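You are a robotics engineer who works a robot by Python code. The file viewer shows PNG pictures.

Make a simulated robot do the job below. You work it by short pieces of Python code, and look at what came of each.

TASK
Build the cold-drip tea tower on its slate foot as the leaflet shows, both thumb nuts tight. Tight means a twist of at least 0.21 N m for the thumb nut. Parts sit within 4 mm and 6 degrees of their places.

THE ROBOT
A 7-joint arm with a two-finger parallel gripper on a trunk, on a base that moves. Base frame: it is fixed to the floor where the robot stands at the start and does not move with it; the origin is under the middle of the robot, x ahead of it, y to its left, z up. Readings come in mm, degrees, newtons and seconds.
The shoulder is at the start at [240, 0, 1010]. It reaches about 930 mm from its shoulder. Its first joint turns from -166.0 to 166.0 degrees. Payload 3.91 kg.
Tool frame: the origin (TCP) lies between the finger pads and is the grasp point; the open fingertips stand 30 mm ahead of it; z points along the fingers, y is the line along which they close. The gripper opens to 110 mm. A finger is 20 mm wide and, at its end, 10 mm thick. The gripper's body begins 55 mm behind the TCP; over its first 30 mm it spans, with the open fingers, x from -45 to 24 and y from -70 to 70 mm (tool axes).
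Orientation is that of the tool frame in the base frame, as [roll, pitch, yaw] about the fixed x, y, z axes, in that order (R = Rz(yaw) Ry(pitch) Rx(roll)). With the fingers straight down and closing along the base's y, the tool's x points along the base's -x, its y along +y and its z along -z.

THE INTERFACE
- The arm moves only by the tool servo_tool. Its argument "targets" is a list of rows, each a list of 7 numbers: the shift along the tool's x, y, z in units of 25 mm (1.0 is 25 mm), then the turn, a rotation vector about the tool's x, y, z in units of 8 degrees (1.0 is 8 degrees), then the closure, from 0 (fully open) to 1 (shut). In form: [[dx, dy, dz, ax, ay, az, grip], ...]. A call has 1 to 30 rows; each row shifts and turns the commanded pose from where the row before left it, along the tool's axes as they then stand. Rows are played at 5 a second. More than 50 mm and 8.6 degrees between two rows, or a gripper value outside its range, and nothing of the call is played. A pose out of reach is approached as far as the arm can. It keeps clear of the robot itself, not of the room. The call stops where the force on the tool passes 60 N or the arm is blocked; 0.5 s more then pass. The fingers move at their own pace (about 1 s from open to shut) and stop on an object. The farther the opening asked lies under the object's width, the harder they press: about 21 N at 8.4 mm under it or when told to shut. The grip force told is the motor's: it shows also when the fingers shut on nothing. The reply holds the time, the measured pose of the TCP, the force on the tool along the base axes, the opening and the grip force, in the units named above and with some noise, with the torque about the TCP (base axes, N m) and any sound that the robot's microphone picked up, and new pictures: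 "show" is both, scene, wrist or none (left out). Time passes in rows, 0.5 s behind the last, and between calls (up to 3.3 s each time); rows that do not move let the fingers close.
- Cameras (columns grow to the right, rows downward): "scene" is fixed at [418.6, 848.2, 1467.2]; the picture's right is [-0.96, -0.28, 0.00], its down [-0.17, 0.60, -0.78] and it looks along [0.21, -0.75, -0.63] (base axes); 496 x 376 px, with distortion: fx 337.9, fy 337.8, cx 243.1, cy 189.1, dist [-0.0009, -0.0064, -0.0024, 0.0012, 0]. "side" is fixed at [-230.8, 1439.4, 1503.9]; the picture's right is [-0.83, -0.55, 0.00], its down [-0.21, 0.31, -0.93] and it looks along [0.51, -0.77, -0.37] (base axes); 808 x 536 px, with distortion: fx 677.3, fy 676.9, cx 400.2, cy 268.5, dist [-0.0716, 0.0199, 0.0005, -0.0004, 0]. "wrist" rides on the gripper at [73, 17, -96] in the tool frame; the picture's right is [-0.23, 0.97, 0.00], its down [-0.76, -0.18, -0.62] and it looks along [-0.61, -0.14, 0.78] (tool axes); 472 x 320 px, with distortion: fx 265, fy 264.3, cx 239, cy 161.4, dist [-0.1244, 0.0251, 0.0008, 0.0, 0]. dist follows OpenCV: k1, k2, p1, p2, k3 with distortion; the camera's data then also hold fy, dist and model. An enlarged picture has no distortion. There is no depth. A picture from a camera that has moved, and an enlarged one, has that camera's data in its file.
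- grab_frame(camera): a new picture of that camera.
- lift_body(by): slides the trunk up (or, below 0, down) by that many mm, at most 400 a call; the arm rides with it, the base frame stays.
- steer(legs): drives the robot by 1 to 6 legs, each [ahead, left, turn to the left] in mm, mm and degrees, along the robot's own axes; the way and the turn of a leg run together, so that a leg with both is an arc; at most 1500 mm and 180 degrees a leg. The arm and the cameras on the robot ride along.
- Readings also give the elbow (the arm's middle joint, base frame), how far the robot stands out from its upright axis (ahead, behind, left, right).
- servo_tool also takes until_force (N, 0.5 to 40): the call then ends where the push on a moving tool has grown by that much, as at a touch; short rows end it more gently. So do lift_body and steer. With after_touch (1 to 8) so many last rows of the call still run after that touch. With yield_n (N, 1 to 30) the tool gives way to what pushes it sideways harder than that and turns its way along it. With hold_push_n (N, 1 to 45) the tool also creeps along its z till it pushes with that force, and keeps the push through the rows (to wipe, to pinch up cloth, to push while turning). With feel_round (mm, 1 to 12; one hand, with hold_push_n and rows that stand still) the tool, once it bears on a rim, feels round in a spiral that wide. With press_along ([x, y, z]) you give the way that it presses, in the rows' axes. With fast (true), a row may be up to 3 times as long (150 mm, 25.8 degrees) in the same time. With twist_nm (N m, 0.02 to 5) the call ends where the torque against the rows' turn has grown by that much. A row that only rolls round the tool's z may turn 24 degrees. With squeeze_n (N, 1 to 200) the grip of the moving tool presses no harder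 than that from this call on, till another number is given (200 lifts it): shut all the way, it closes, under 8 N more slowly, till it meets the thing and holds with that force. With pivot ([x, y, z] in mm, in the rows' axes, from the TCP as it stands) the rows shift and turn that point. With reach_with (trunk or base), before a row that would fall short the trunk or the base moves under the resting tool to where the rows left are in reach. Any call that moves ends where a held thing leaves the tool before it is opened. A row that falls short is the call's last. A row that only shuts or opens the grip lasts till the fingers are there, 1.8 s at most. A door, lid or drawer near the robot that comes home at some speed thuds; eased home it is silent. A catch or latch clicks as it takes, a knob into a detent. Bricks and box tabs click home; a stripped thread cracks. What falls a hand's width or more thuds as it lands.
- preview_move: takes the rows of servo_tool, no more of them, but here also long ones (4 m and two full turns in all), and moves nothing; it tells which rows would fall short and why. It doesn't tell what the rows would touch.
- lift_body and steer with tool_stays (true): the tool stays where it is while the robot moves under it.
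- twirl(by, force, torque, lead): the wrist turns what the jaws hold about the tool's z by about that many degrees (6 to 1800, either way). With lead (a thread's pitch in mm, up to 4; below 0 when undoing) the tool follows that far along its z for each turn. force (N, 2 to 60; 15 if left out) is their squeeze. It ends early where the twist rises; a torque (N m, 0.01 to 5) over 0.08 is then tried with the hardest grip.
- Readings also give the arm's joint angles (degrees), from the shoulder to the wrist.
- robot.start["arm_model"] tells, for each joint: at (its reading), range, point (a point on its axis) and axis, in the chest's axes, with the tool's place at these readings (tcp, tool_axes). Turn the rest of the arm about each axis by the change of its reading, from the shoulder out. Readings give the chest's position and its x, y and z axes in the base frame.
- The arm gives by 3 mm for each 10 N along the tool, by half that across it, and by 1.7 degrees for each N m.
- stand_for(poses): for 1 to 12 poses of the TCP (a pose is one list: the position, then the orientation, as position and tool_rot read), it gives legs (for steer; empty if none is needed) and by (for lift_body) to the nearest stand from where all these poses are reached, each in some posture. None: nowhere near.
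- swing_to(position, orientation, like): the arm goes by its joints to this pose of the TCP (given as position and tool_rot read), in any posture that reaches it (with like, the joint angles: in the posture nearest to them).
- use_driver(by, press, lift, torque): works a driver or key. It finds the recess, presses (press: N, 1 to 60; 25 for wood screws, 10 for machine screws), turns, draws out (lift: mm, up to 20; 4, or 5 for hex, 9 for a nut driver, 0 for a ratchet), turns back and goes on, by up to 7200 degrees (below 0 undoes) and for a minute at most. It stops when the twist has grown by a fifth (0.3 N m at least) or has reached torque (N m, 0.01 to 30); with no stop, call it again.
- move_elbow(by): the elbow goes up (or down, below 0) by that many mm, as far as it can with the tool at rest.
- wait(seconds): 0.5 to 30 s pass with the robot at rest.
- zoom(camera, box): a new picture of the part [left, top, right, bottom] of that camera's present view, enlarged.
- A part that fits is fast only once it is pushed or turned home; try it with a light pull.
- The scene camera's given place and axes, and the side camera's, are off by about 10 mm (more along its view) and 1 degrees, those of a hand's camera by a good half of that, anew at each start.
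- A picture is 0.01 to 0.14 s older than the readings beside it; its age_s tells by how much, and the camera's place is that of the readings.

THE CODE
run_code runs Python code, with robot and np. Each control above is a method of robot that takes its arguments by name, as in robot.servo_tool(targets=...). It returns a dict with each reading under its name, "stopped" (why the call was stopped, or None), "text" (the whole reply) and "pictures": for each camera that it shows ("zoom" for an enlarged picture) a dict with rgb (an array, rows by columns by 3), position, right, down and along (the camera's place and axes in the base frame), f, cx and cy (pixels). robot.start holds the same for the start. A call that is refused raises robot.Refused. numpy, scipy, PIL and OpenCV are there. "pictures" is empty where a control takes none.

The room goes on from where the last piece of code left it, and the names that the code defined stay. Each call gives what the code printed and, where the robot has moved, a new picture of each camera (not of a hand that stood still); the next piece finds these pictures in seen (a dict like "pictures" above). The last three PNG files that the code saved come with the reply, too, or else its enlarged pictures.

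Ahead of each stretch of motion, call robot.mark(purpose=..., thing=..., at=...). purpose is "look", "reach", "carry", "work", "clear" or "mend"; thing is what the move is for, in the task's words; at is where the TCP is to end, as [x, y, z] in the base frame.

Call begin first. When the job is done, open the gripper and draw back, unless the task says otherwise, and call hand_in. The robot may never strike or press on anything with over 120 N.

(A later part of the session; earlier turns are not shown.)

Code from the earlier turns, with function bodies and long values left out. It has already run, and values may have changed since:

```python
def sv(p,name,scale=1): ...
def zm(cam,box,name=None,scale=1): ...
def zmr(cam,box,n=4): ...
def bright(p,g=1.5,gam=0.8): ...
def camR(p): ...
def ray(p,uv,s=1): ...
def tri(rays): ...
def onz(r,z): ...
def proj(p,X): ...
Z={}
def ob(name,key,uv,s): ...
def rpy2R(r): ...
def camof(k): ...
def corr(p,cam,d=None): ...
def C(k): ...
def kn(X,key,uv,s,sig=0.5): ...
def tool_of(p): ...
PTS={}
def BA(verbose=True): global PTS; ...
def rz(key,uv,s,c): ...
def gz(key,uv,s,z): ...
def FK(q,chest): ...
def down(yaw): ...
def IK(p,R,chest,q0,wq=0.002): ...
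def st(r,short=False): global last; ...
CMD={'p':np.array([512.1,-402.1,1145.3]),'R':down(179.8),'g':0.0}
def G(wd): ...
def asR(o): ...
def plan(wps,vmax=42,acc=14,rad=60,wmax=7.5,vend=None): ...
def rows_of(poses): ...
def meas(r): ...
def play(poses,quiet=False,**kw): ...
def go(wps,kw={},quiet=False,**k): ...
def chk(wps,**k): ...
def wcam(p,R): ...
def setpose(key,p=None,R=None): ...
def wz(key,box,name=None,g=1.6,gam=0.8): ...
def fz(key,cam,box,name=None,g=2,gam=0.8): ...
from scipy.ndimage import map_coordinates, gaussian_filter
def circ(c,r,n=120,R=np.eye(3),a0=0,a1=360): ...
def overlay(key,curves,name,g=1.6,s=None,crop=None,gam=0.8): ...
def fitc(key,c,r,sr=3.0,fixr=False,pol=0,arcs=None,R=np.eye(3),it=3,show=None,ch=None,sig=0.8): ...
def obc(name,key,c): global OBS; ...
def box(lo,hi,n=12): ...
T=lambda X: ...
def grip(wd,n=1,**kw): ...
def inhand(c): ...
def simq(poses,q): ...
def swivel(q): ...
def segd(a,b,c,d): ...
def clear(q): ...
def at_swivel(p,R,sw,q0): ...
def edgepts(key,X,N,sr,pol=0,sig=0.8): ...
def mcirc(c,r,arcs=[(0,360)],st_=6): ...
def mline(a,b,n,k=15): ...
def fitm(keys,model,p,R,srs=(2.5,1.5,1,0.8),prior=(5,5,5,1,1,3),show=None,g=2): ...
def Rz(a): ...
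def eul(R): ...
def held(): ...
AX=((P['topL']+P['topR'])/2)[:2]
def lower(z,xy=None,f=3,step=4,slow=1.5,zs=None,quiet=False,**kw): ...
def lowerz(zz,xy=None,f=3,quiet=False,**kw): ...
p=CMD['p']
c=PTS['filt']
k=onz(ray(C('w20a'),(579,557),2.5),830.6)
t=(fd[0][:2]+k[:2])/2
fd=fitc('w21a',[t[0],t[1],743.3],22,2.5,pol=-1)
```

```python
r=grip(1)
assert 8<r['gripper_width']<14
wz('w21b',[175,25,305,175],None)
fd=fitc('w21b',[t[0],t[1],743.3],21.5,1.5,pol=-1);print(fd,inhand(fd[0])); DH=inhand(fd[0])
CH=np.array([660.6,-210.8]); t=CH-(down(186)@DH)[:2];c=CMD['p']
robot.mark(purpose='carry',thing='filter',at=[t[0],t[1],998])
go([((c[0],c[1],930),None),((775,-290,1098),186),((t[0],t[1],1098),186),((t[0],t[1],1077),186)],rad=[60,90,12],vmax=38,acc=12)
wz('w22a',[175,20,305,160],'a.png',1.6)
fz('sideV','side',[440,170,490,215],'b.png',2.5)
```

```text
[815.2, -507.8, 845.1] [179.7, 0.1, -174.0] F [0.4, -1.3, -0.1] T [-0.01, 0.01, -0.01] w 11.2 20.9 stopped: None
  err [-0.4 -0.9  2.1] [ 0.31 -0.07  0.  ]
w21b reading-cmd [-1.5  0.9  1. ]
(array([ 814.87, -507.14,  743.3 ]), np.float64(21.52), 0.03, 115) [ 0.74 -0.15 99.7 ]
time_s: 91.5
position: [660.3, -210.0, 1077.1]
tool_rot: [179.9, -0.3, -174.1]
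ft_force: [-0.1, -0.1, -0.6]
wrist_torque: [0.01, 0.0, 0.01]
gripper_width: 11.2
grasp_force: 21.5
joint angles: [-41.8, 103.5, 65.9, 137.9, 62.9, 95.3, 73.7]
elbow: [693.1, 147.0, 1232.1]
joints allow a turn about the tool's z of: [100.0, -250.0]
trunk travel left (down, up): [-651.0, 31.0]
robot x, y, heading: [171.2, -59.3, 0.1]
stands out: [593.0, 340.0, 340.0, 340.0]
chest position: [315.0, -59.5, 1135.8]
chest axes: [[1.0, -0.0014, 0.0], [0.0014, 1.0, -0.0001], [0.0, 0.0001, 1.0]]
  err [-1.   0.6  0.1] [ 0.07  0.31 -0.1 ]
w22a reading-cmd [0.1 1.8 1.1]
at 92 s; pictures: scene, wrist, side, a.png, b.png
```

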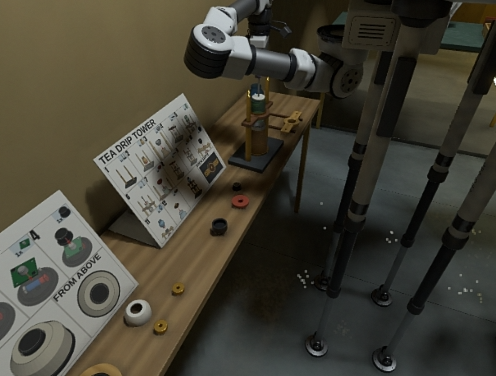

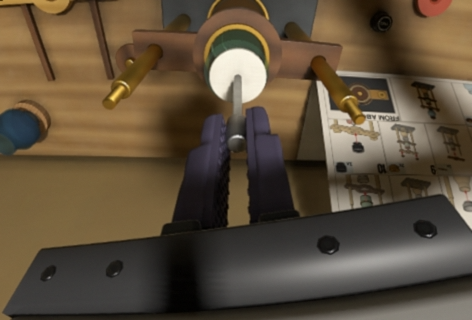

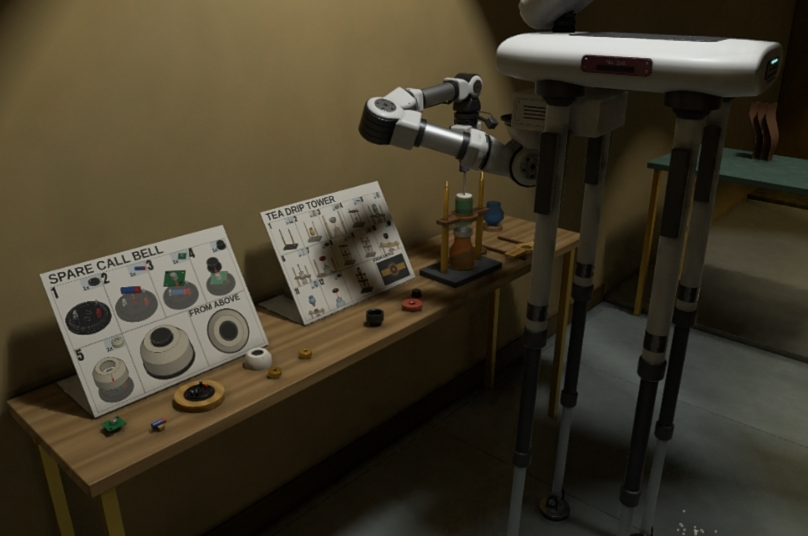

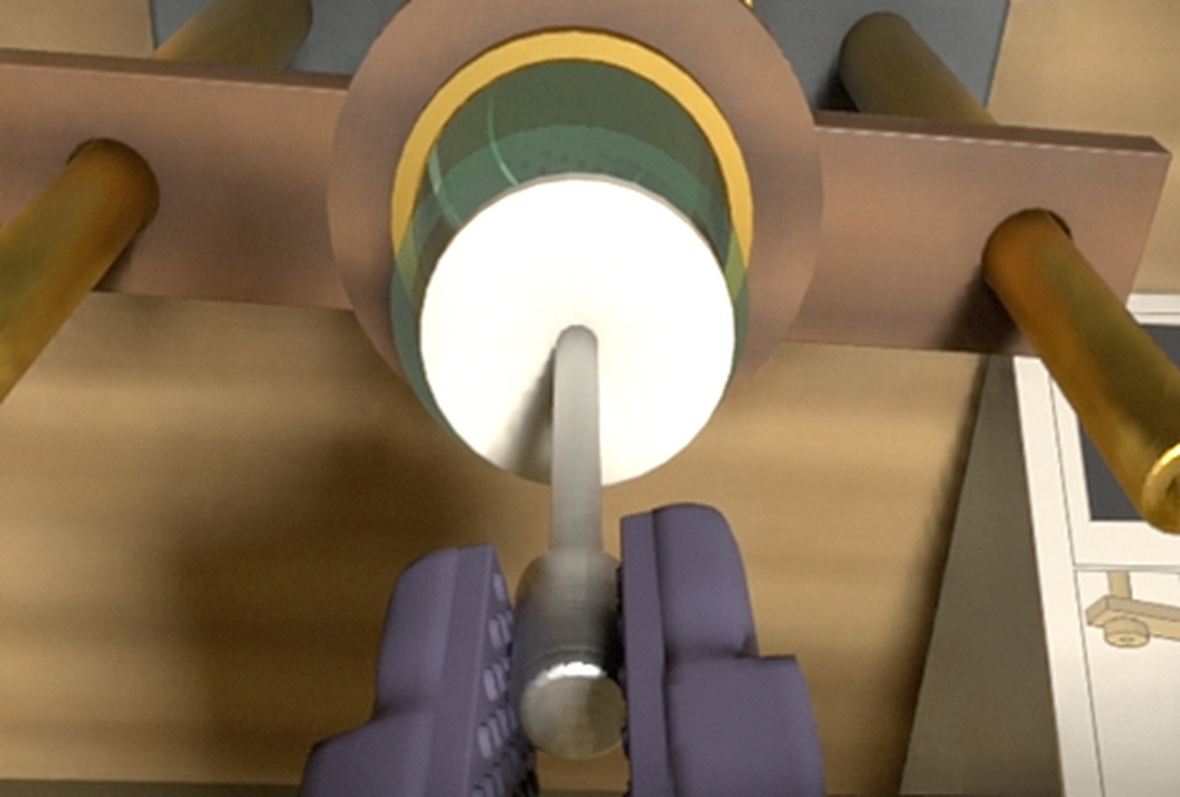

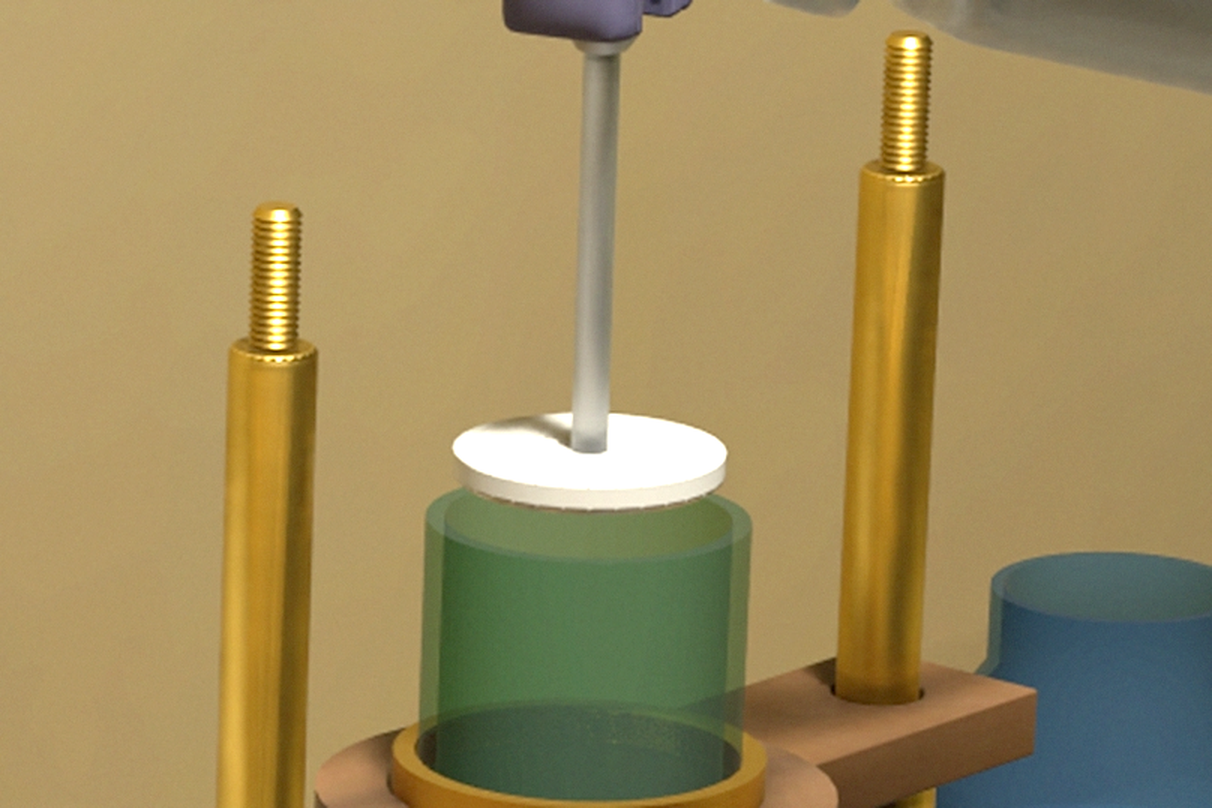

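```python
print([rz('sideV',uv,1.5,AX) for uv in [(453,448),(728,454),(425,517),(752,522)]])
fd=fitc('w22a',T(DH)-[0,0,0.6],21.7,1.5,pol=-1);print(fd,inhand(fd[0]))
fr=fitc('w22a',np.r_[CH,964.8],26,1.5,fixr=True,arcs=[(95,275)],show='a.png');print(fr,fitc('w22a',np.r_[CH,925.3],30,1.5,arcs=[(110,260)],pol=-1,fixr=True))
zz=np.arange(1011,1027,0.05);uv=proj(C('sideV'),np.c_[np.full(len(zz),PTS['topL'][0]),np.full(len(zz),PTS['topL'][1]),zz])
v=map_coordinates(Z['sideV']['rgb'].mean(2),uv[:,::-1].T,order=1);v-=v.mean()
pp=np.arange(0.8,2.5,0.01);print('pitch',pp[np.argmax([abs((v*np.exp(2j*np.pi*zz/q)).sum()) for q in pp])])
```

```text
[(-21.8, 975.9), (21.8, 976.2), (-25.9, 964.4), (26.1, 965.2)]
(array([ 660.81, -210.84,  976.7 ]), np.float64(21.63), 0.03, 110) [  0.54  -0.21 100.3 ]
(array([ 661.34, -212.  ,  964.8 ]), 26, 0.05, 52) (array([ 661.64, -212.  ,  925.3 ]), 30, 0.02, 50)
pitch 1.2500000000000004
at 92 s; pictures: a.png
```

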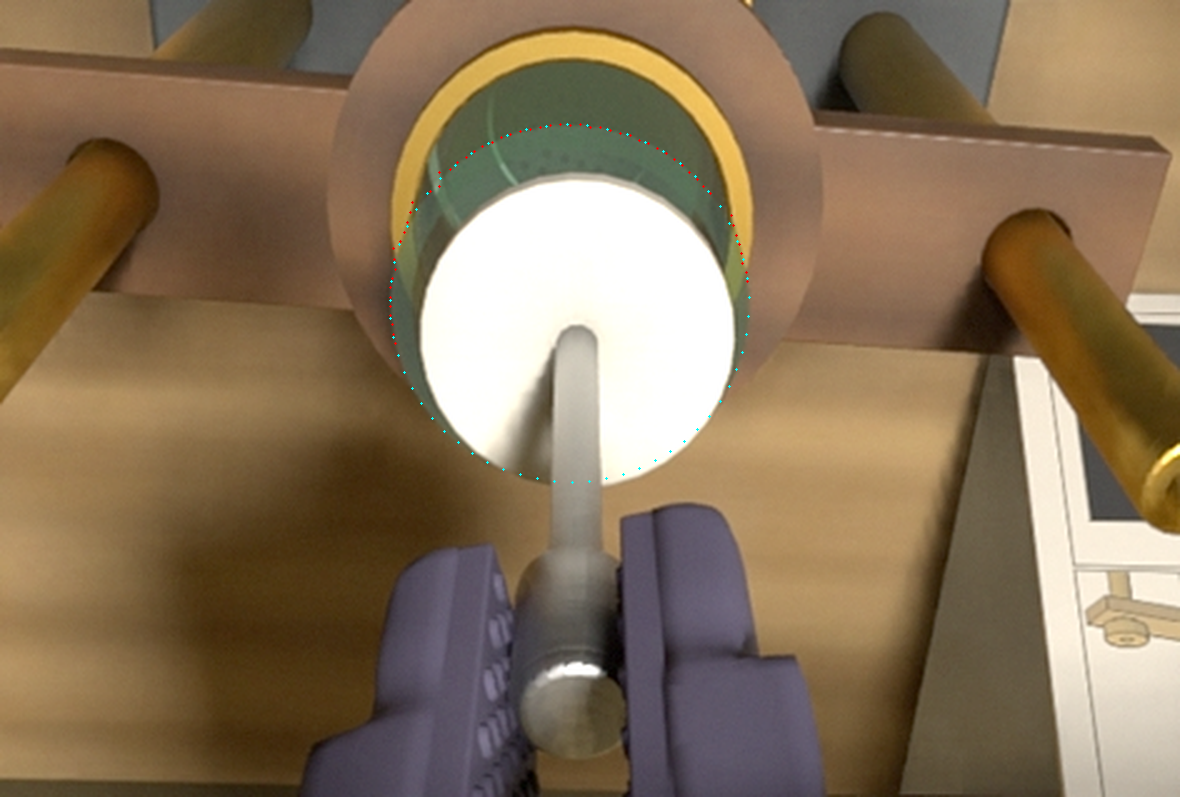

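```python
zz=[1074.5,1072,1070,1068,1065,1061]+list(np.arange(1056,1005,-5.))+[1003,1001.5,1000,998.5,997,995.5,994]
r=lowerz(zz,xy=CMD['p'][:2]+[0.5,-1.15])
fz('sideW','side',[440,185,490,232],'b.png',2.5)
```

```text
time_s: 96.4
position: [661.3, -212.7, 1001.4]
tool_rot: [179.9, -0.2, -174.1]
ft_force: [-0.5, 0.5, -0.9]
wrist_torque: [0.03, -0.03, 0.02]
gripper_width: 11.2
grasp_force: 20.8
joint angles: [-41.3, 99.2, 78.5, 142.4, 75.2, 89.6, 71.9]
elbow: [703.1, 146.6, 1199.2]
joints allow a turn about the tool's z of: [100.0, -250.0]
trunk travel left (down, up): [-650.0, 32.0]
robot x, y, heading: [171.2, -59.3, 0.1]
stands out: [599.0, 340.0, 340.0, 340.0]
chest position: [315.0, -59.6, 1135.7]
chest axes: [[1.0, -0.0015, 0.0], [0.0015, 1.0, 0.0], [0.0, 0.0, 1.0]]
stopped in row 22: the force on the tool changed by as much as was asked; the commanded pose now lies on the row's line, as far along as the tool got
  err [-0.5 -1.   0.5]
at 96 s; pictures: scene, wrist, side, b.png
```

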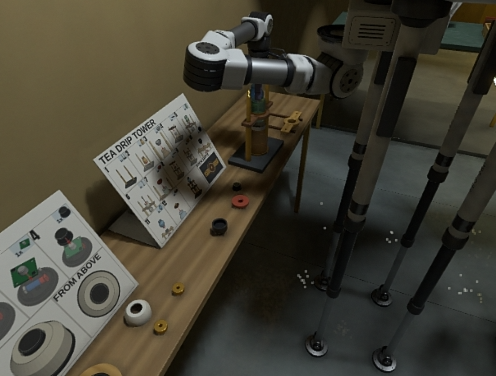

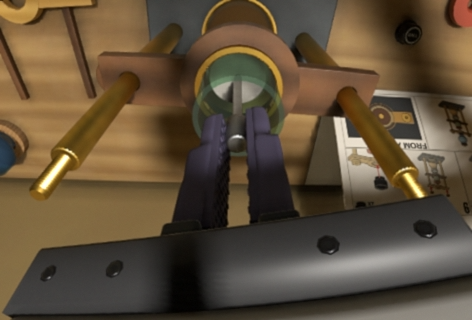

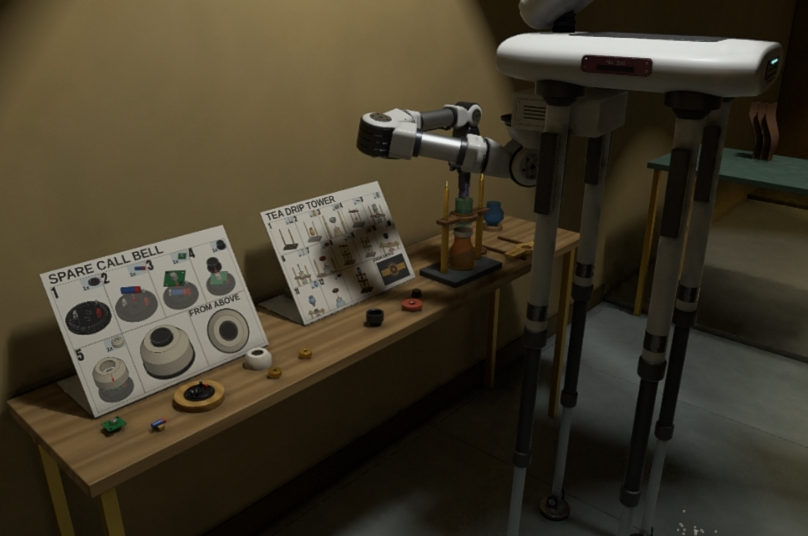

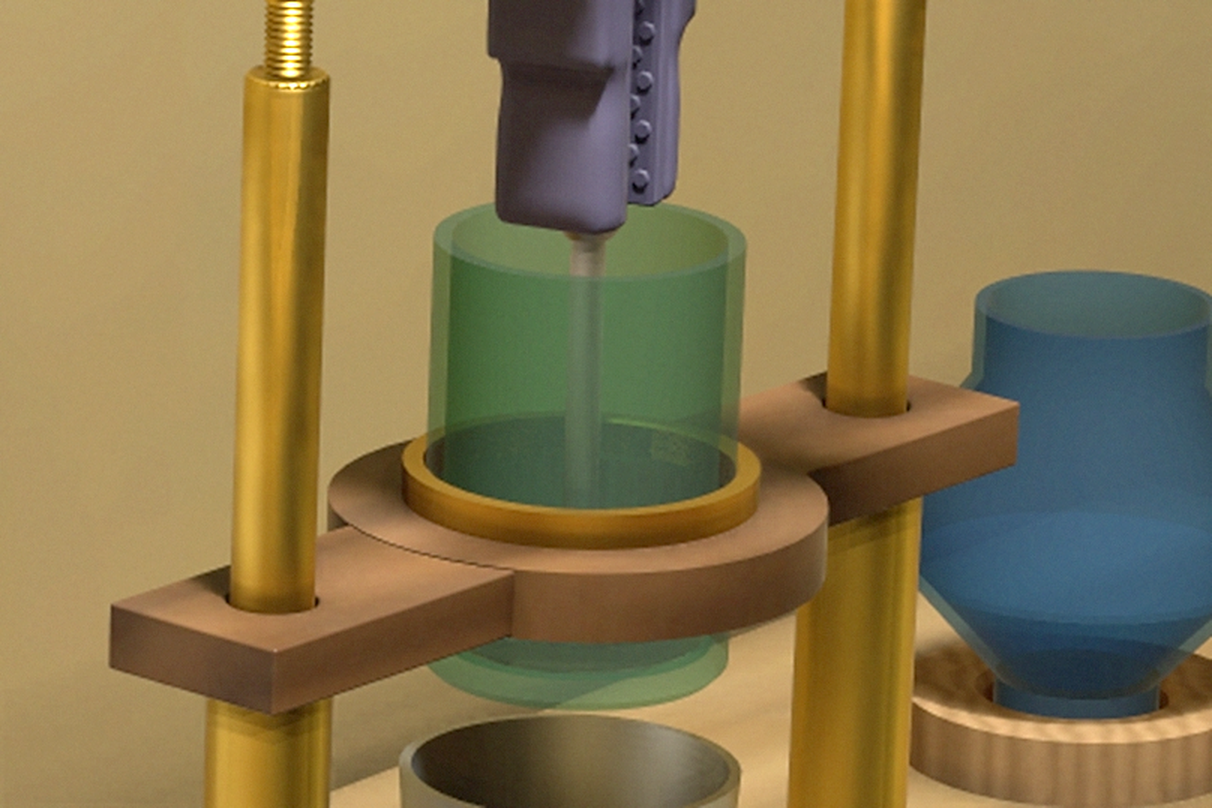

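```python
robot.mark(purpose='clear',thing='filter',at=[661.8,-211.7,1080])
grip(30)
c=PTS['red']; p=CMD['p']
robot.mark(purpose='reach',thing='red lid',at=[c[0],c[1],775])
wp=[((p[0],p[1],1082),None,34),((675,-90,1082),192,60),((c[0]+8,c[1]-5,1000),200,74),((c[0],c[1],820),205,74)]
chk(wp,rad=[30,60,70])
go(wp,rad=[30,60,70])
wz('w23a',[160,20,320,160],'a.png',1.6)
fz('sideX','side',[440,175,490,232],'b.png',2.5)
f=fitc('w23a',c,27.3,2.5);f2=fitc('w23a',c,10.35,2);print(f,f2)
```

```text
[661.3, -212.7, 1001.4] [179.9, -0.2, -174.1] F [0.5, -0.1, -0.6] T [0.01, 0.0, 0.01] w 30.2 0.0 stopped: None
  err [-0.5 -1.   0.5] [ 0.08  0.21 -0.1 ]
17 rows every row is in reach
time_s: 100.7
position: [643.4, 81.7, 819.2]
tool_rot: [-180.0, 0.0, -154.8]
ft_force: [-0.4, 0.7, -1.5]
wrist_torque: [-0.01, -0.01, -0.04]
gripper_width: 74.3
grasp_force: 0.0
joint angles: [-105.8, 81.2, 110.8, 143.6, 112.0, 85.2, 114.3]
elbow: [350.9, 289.8, 1067.8]
joints allow a turn about the tool's z of: [60.0, -300.0]
trunk travel left (down, up): [-650.0, 32.0]
robot x, y, heading: [171.2, -59.3, 0.1]
stands out: [520.0, 340.0, 424.0, 340.0]
chest position: [315.0, -59.6, 1136.2]
chest axes: [[1.0, -0.0015, 0.0], [0.0015, 1.0, 0.0], [0.0, 0.0, 1.0]]
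  err [-0.8 -0.6 -0.8] [-0.  -0.   0.2]
w23a reading-cmd [-1.1  1.  -2. ]
(array([645.25,  82.93, 754.15]), np.float64(27.66), 0.02, 120) (array([645.26,  82.92, 754.15]), np.float64(10.52), 0.02, 120)
at 101 s; pictures: scene, wrist, side, a.png, b.png
```

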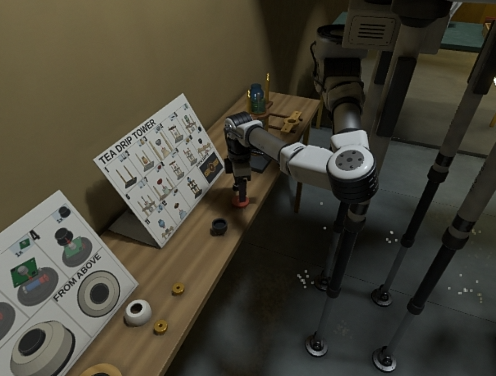

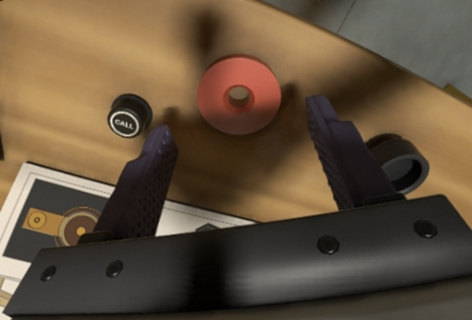

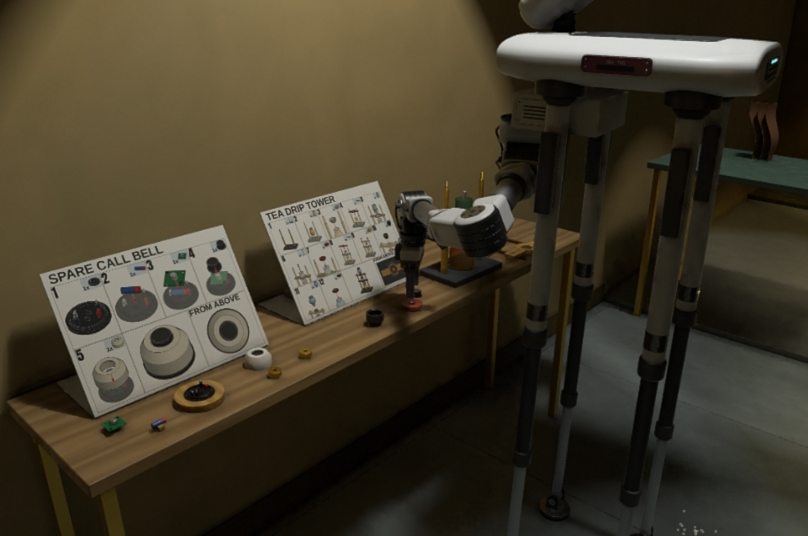

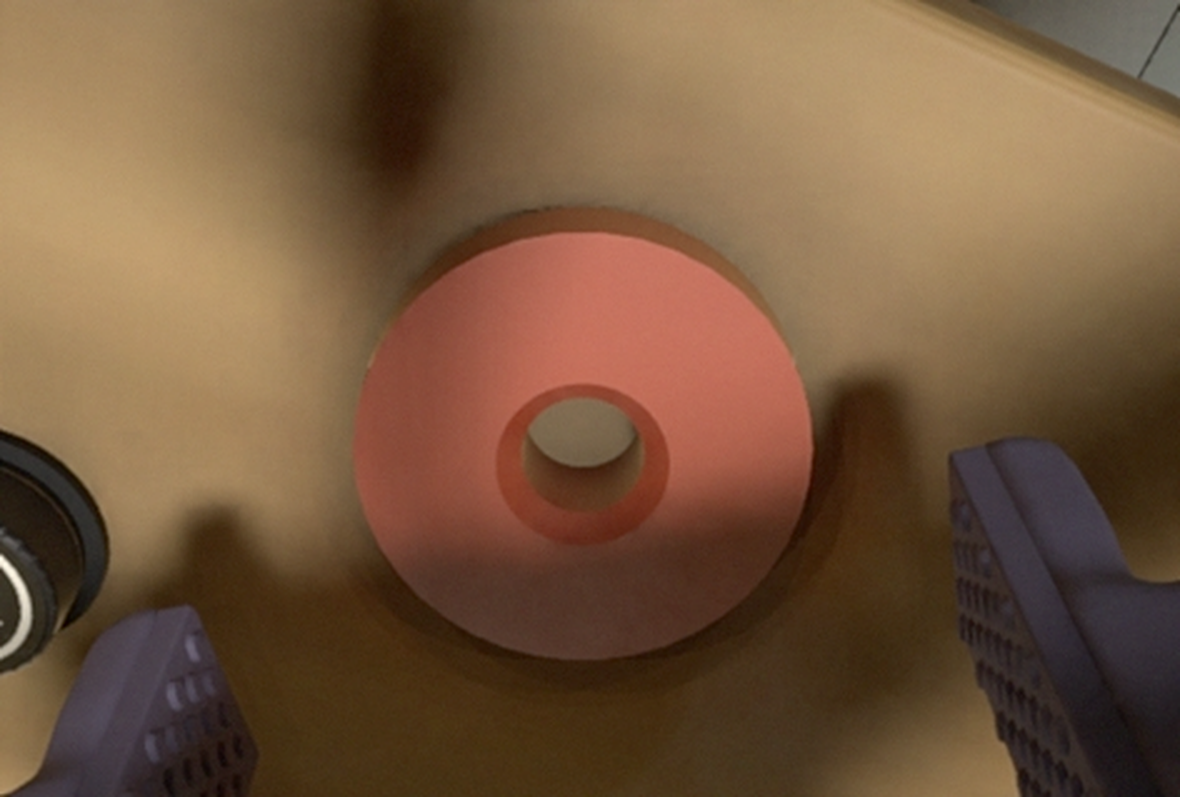

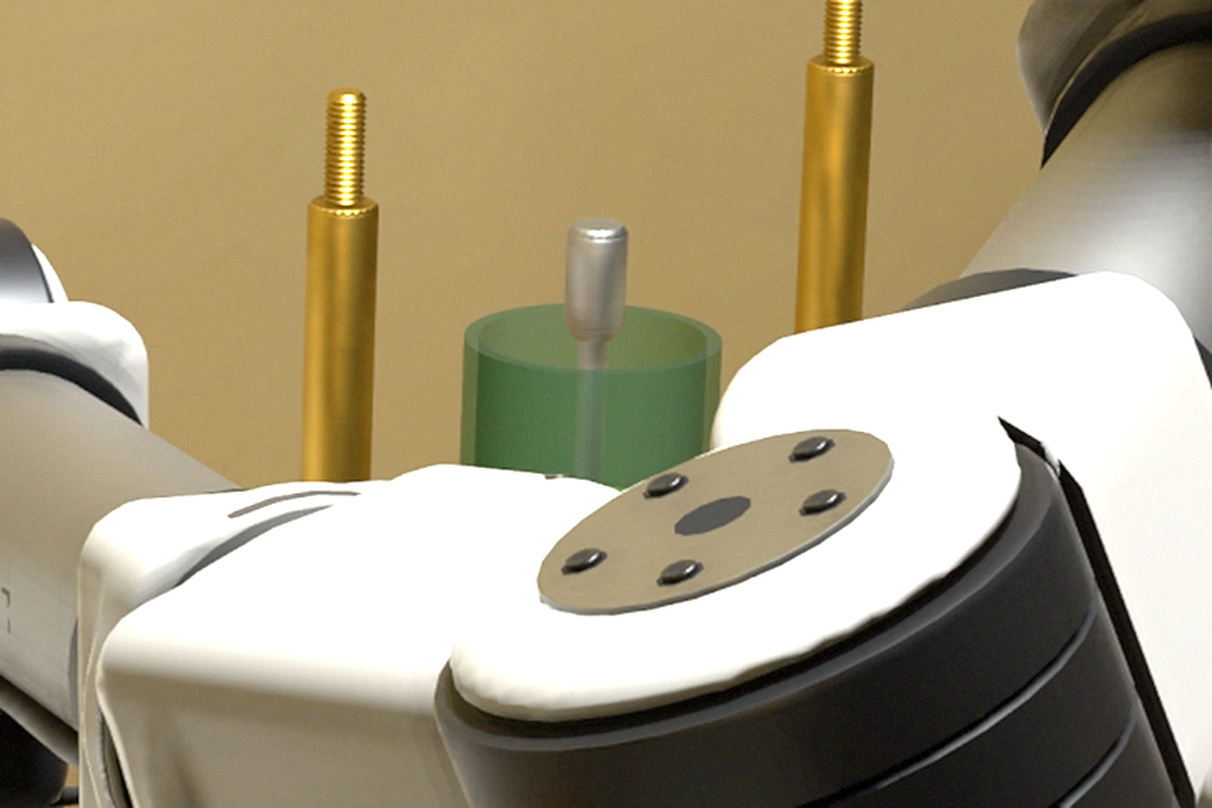

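```python
CMD['p'][2]-=1.2; setpose('w23a')
f=fitc('w23a',c,27.4,2);print(f); t=f[0]
go([((t[0],t[1],775.2),205,72)],vmax=20,acc=10,quiet=True)
wz('w24a',[150,50,330,210],'a.png',1.6)
RL=[mcirc([0,0,0],27.35,st_=4),mcirc([0,0,0],10.4,st_=8)]
p_,R_=fitm(['w24a'],RL,t,np.eye(3),prior=(5,5,5,.3,.3,.01));print(p_,eul(R_),inhand(p_))
```

```text
(array([644.69,  82.8 , 754.15]), np.float64(27.46), 0.02, 120)
[644.0, 81.9, 777.6] [-180.0, -0.1, -154.8] F [0.4, -0.1, -0.5] T [-0.02, 0.03, 0.01] w 72.6 0.0 stopped: None
  err [-0.7 -0.9  2.4] [-0.04  0.09  0.2 ]
w24a reading-cmd [-2.3  1.   2.3]
  fit: n 141 median px 0.07 sd [0.07 0.03 0.13 0.15 0.16 0.01]
[644.66  83.19 753.41] [ 0.04 -0.15 -0.  ] [-0.13  0.37 21.79]
at 102 s; pictures: scene, wrist, side, a.png
```

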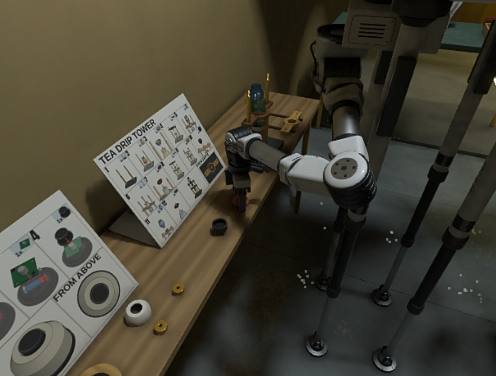

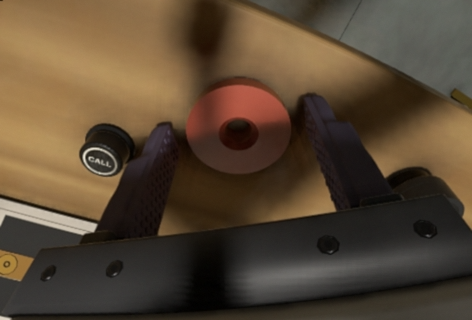

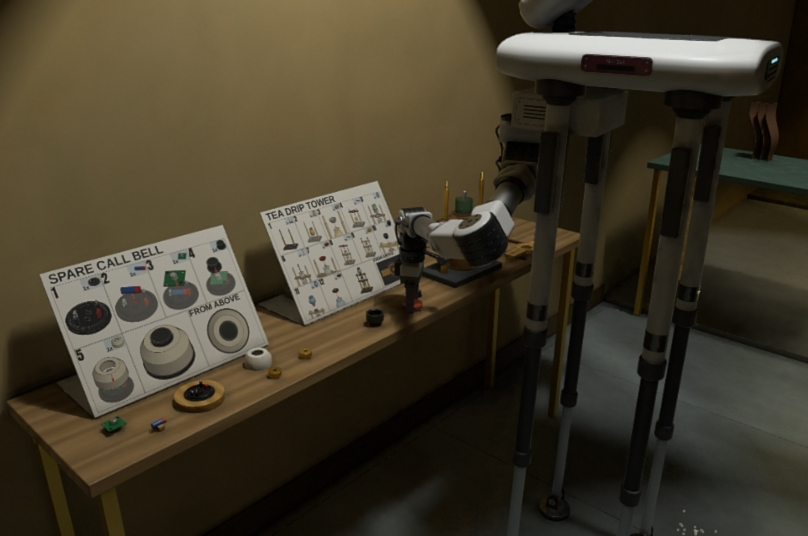

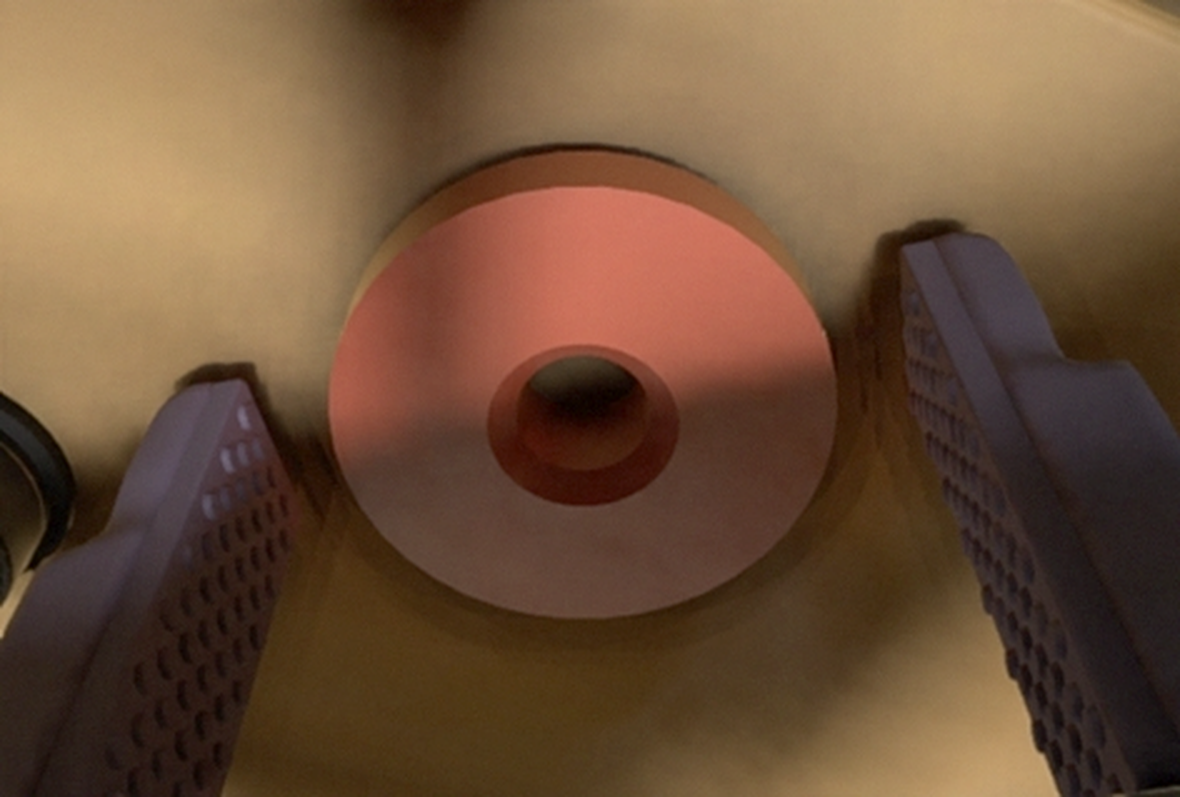

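```python
CMD['p'][2]+=0.8
r=grip(41)
assert 51<r['gripper_width']<57
wz('w24b',[150,50,330,210],None)
p_,R_=fitm(['w24b'],RL,T(np.array([0,0,21.8])),np.eye(3),prior=(5,5,5,.3,.3,.01));print(p_,eul(R_),inhand(p_))
HOLD=(CMD['R'].T@(p_-CMD['p']),CMD['R'].T@R_)
CH=np.array([660.9,-211.7]);t=CH-(down(205)@HOLD[0])[:2];c=CMD['p']
robot.mark(purpose='carry',thing='red lid',at=[t[0],t[1],996])
go([((c[0],c[1],900),None),((675,-30,1092),205),((t[0],t[1],1092),205),((t[0],t[1],1034),205)],rad=[60,70,30])
wz('w25a',[150,20,330,200],'a.png',1.6)
fz('sideY','side',[440,170,490,215],'b.png',2.5)
fz('sceneY','scene',[238,70,282,115],'c.png',2.5)
```

```text
[644.0, 81.9, 777.7] [-180.0, -0.1, -154.8] F [0.5, 0.3, 0.2] T [-0.02, -0.04, -0.02] w 52.8 20.6 stopped: None
  err [-0.7 -0.9  1.7] [-0.04  0.09  0.2 ]
w24b reading-cmd [-2.3  0.9  1.6]
  fit: n 137 median px 0.09 sd [0.09 0.03 0.15 0.17 0.17 0.01]
[644.99  82.74 754.16] [ 0.15 -0.09 -0.  ] [-0.25 -0.18 21.84]
time_s: 104.1
position: [646.2, 76.5, 893.2]
tool_rot: [-180.0, -0.1, -154.8]
ft_force: [-0.4, 0.0, -0.3]
wrist_torque: [0.01, 0.02, 0.01]
gripper_width: 52.8
grasp_force: 20.9
joint angles: [-104.6, 85.0, 97.1, 146.9, 98.6, 90.4, 112.2]
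elbow: [359.1, 293.6, 1100.9]
out of reach, approached as far as the arm can: row 5 (row 5: joint 4 at its end (1 is at the shoulder); short by 32.0 mm and 0.0 degrees)
joints allow a turn about the tool's z of: [60.0, -290.0]
trunk travel left (down, up): [-650.0, 32.0]
robot x, y, heading: [171.2, -59.3, 0.1]
stands out: [524.0, 340.0, 427.0, 340.0]
chest position: [313.2, -61.9, 1137.3]
chest axes: [[1.0, -0.0015, -0.0001], [0.0015, 1.0, 0.0], [0.0001, 0.0, 1.0]]
  err [ -14.4  288.1 -140.8] [-0.04  0.09  0.2 ]
w25a reading-cmd [ -14.3  289.4 -141.1]
at 104 s; pictures: scene, wrist, side, a.png, b.png, c.png
```

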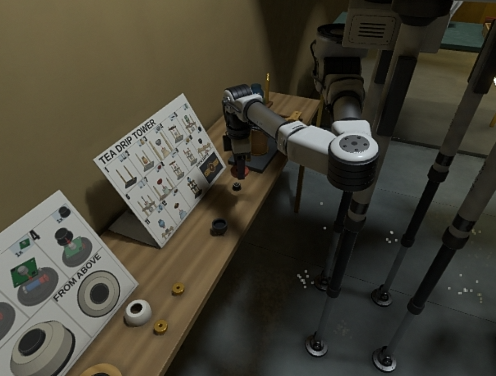

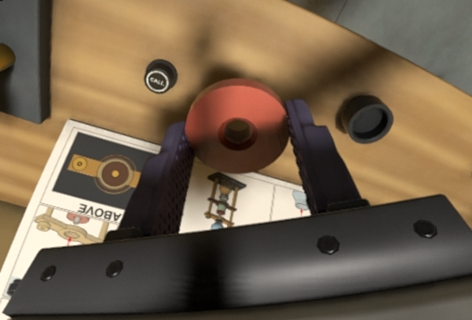

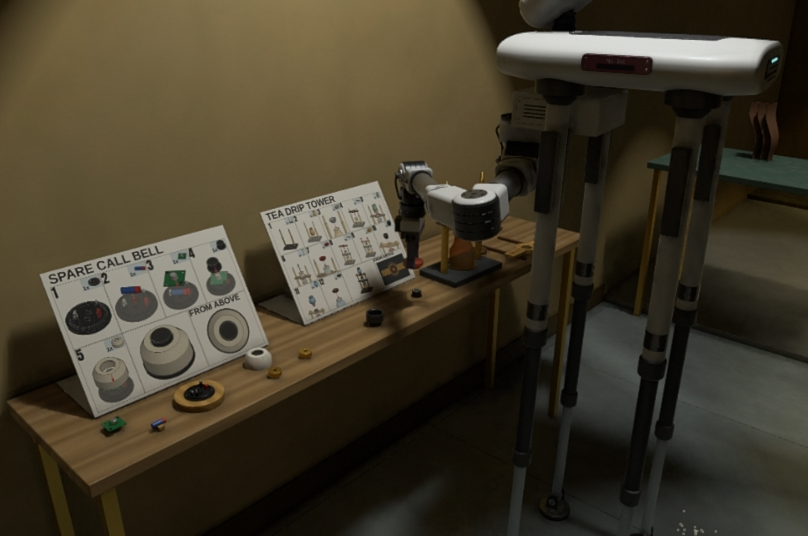

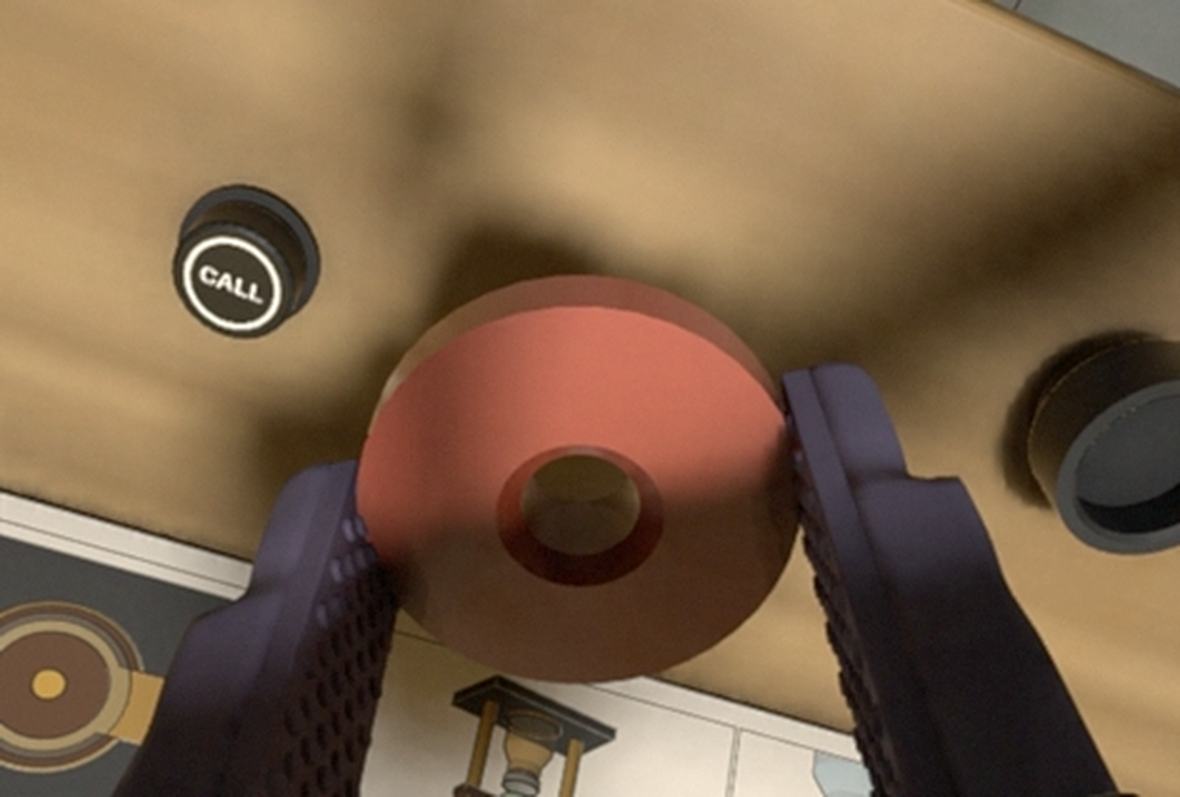

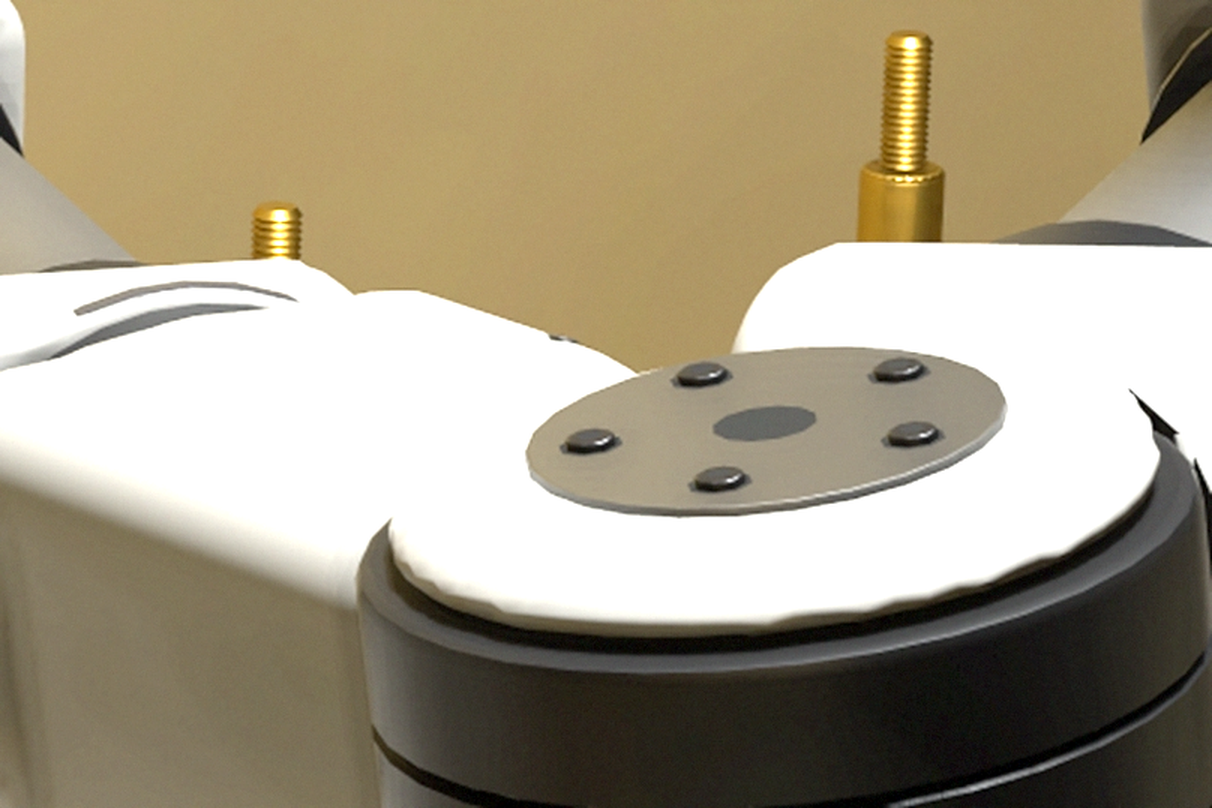

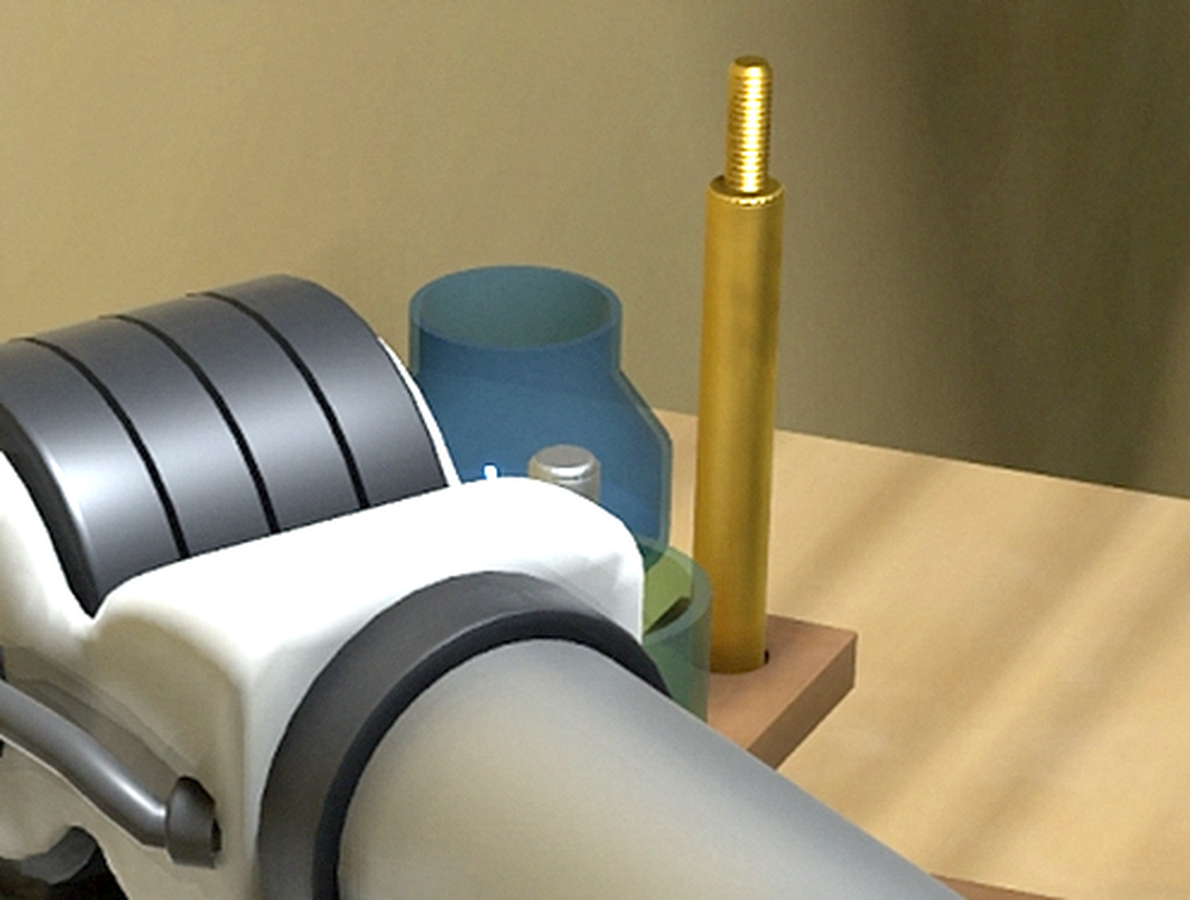

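```python
print(robot.preview_move(targets=[[0,0,0,0,0,0,CMD['g']]])['text'])
CMD['p']=np.array([646.9,76.5,892.9])
def go(wps,kw={},quiet=False,**k):
    poses=plan(wps,**k)
    txt=robot.preview_move(targets=rows_of(poses)[:30])['text']
    assert 'every row is in reach' in txt, txt
    assert len(poses)<=30, len(poses)
    r=play(poses,quiet=quiet,**kw)
    if 'out of reach' in r['text']: print('SHORT',r['text']); CMD['p']=meas(r)[0]
    return r
wp=[((700,40,960),205),((700,-50,1095),205),((t[0],t[1],1095),205),((t[0],t[1],1034),205)]
go(wp,rad=[50,60,30])
wz('w25a',[150,20,330,200],'a.png',1.6)
fz('sideY','side',[440,170,490,215],'b.png',2.5)
fz('sceneY','scene',[238,70,282,115],'c.png',2.5)
```

```text
every row is in reach
time_s: 107.5
position: [661.0, -211.3, 1033.9]
tool_rot: [-180.0, -0.1, -154.8]
ft_force: [-0.8, 0.0, -0.6]
wrist_torque: [0.0, 0.02, -0.01]
gripper_width: 52.8
grasp_force: 20.5
joint angles: [-43.1, 105.5, 74.1, 140.8, 68.0, 87.6, 55.2]
elbow: [687.9, 148.5, 1238.1]
joints allow a turn about the tool's z of: [120.0, -230.0]
trunk travel left (down, up): [-650.0, 32.0]
robot x, y, heading: [171.2, -59.3, 0.1]
stands out: [588.0, 340.0, 340.0, 340.0]
chest position: [314.2, -60.0, 1134.7]
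chest axes: [[1.0, -0.0015, 0.0], [0.0015, 1.0, 0.0], [0.0, 0.0, 1.0]]
  err [ 0.4  0.3 -0.1] [-0.04  0.09  0.2 ]
w25a reading-cmd [-0.3  1.8  0.2]
at 108 s; pictures: scene, wrist, side, a.png, b.png, c.png
```

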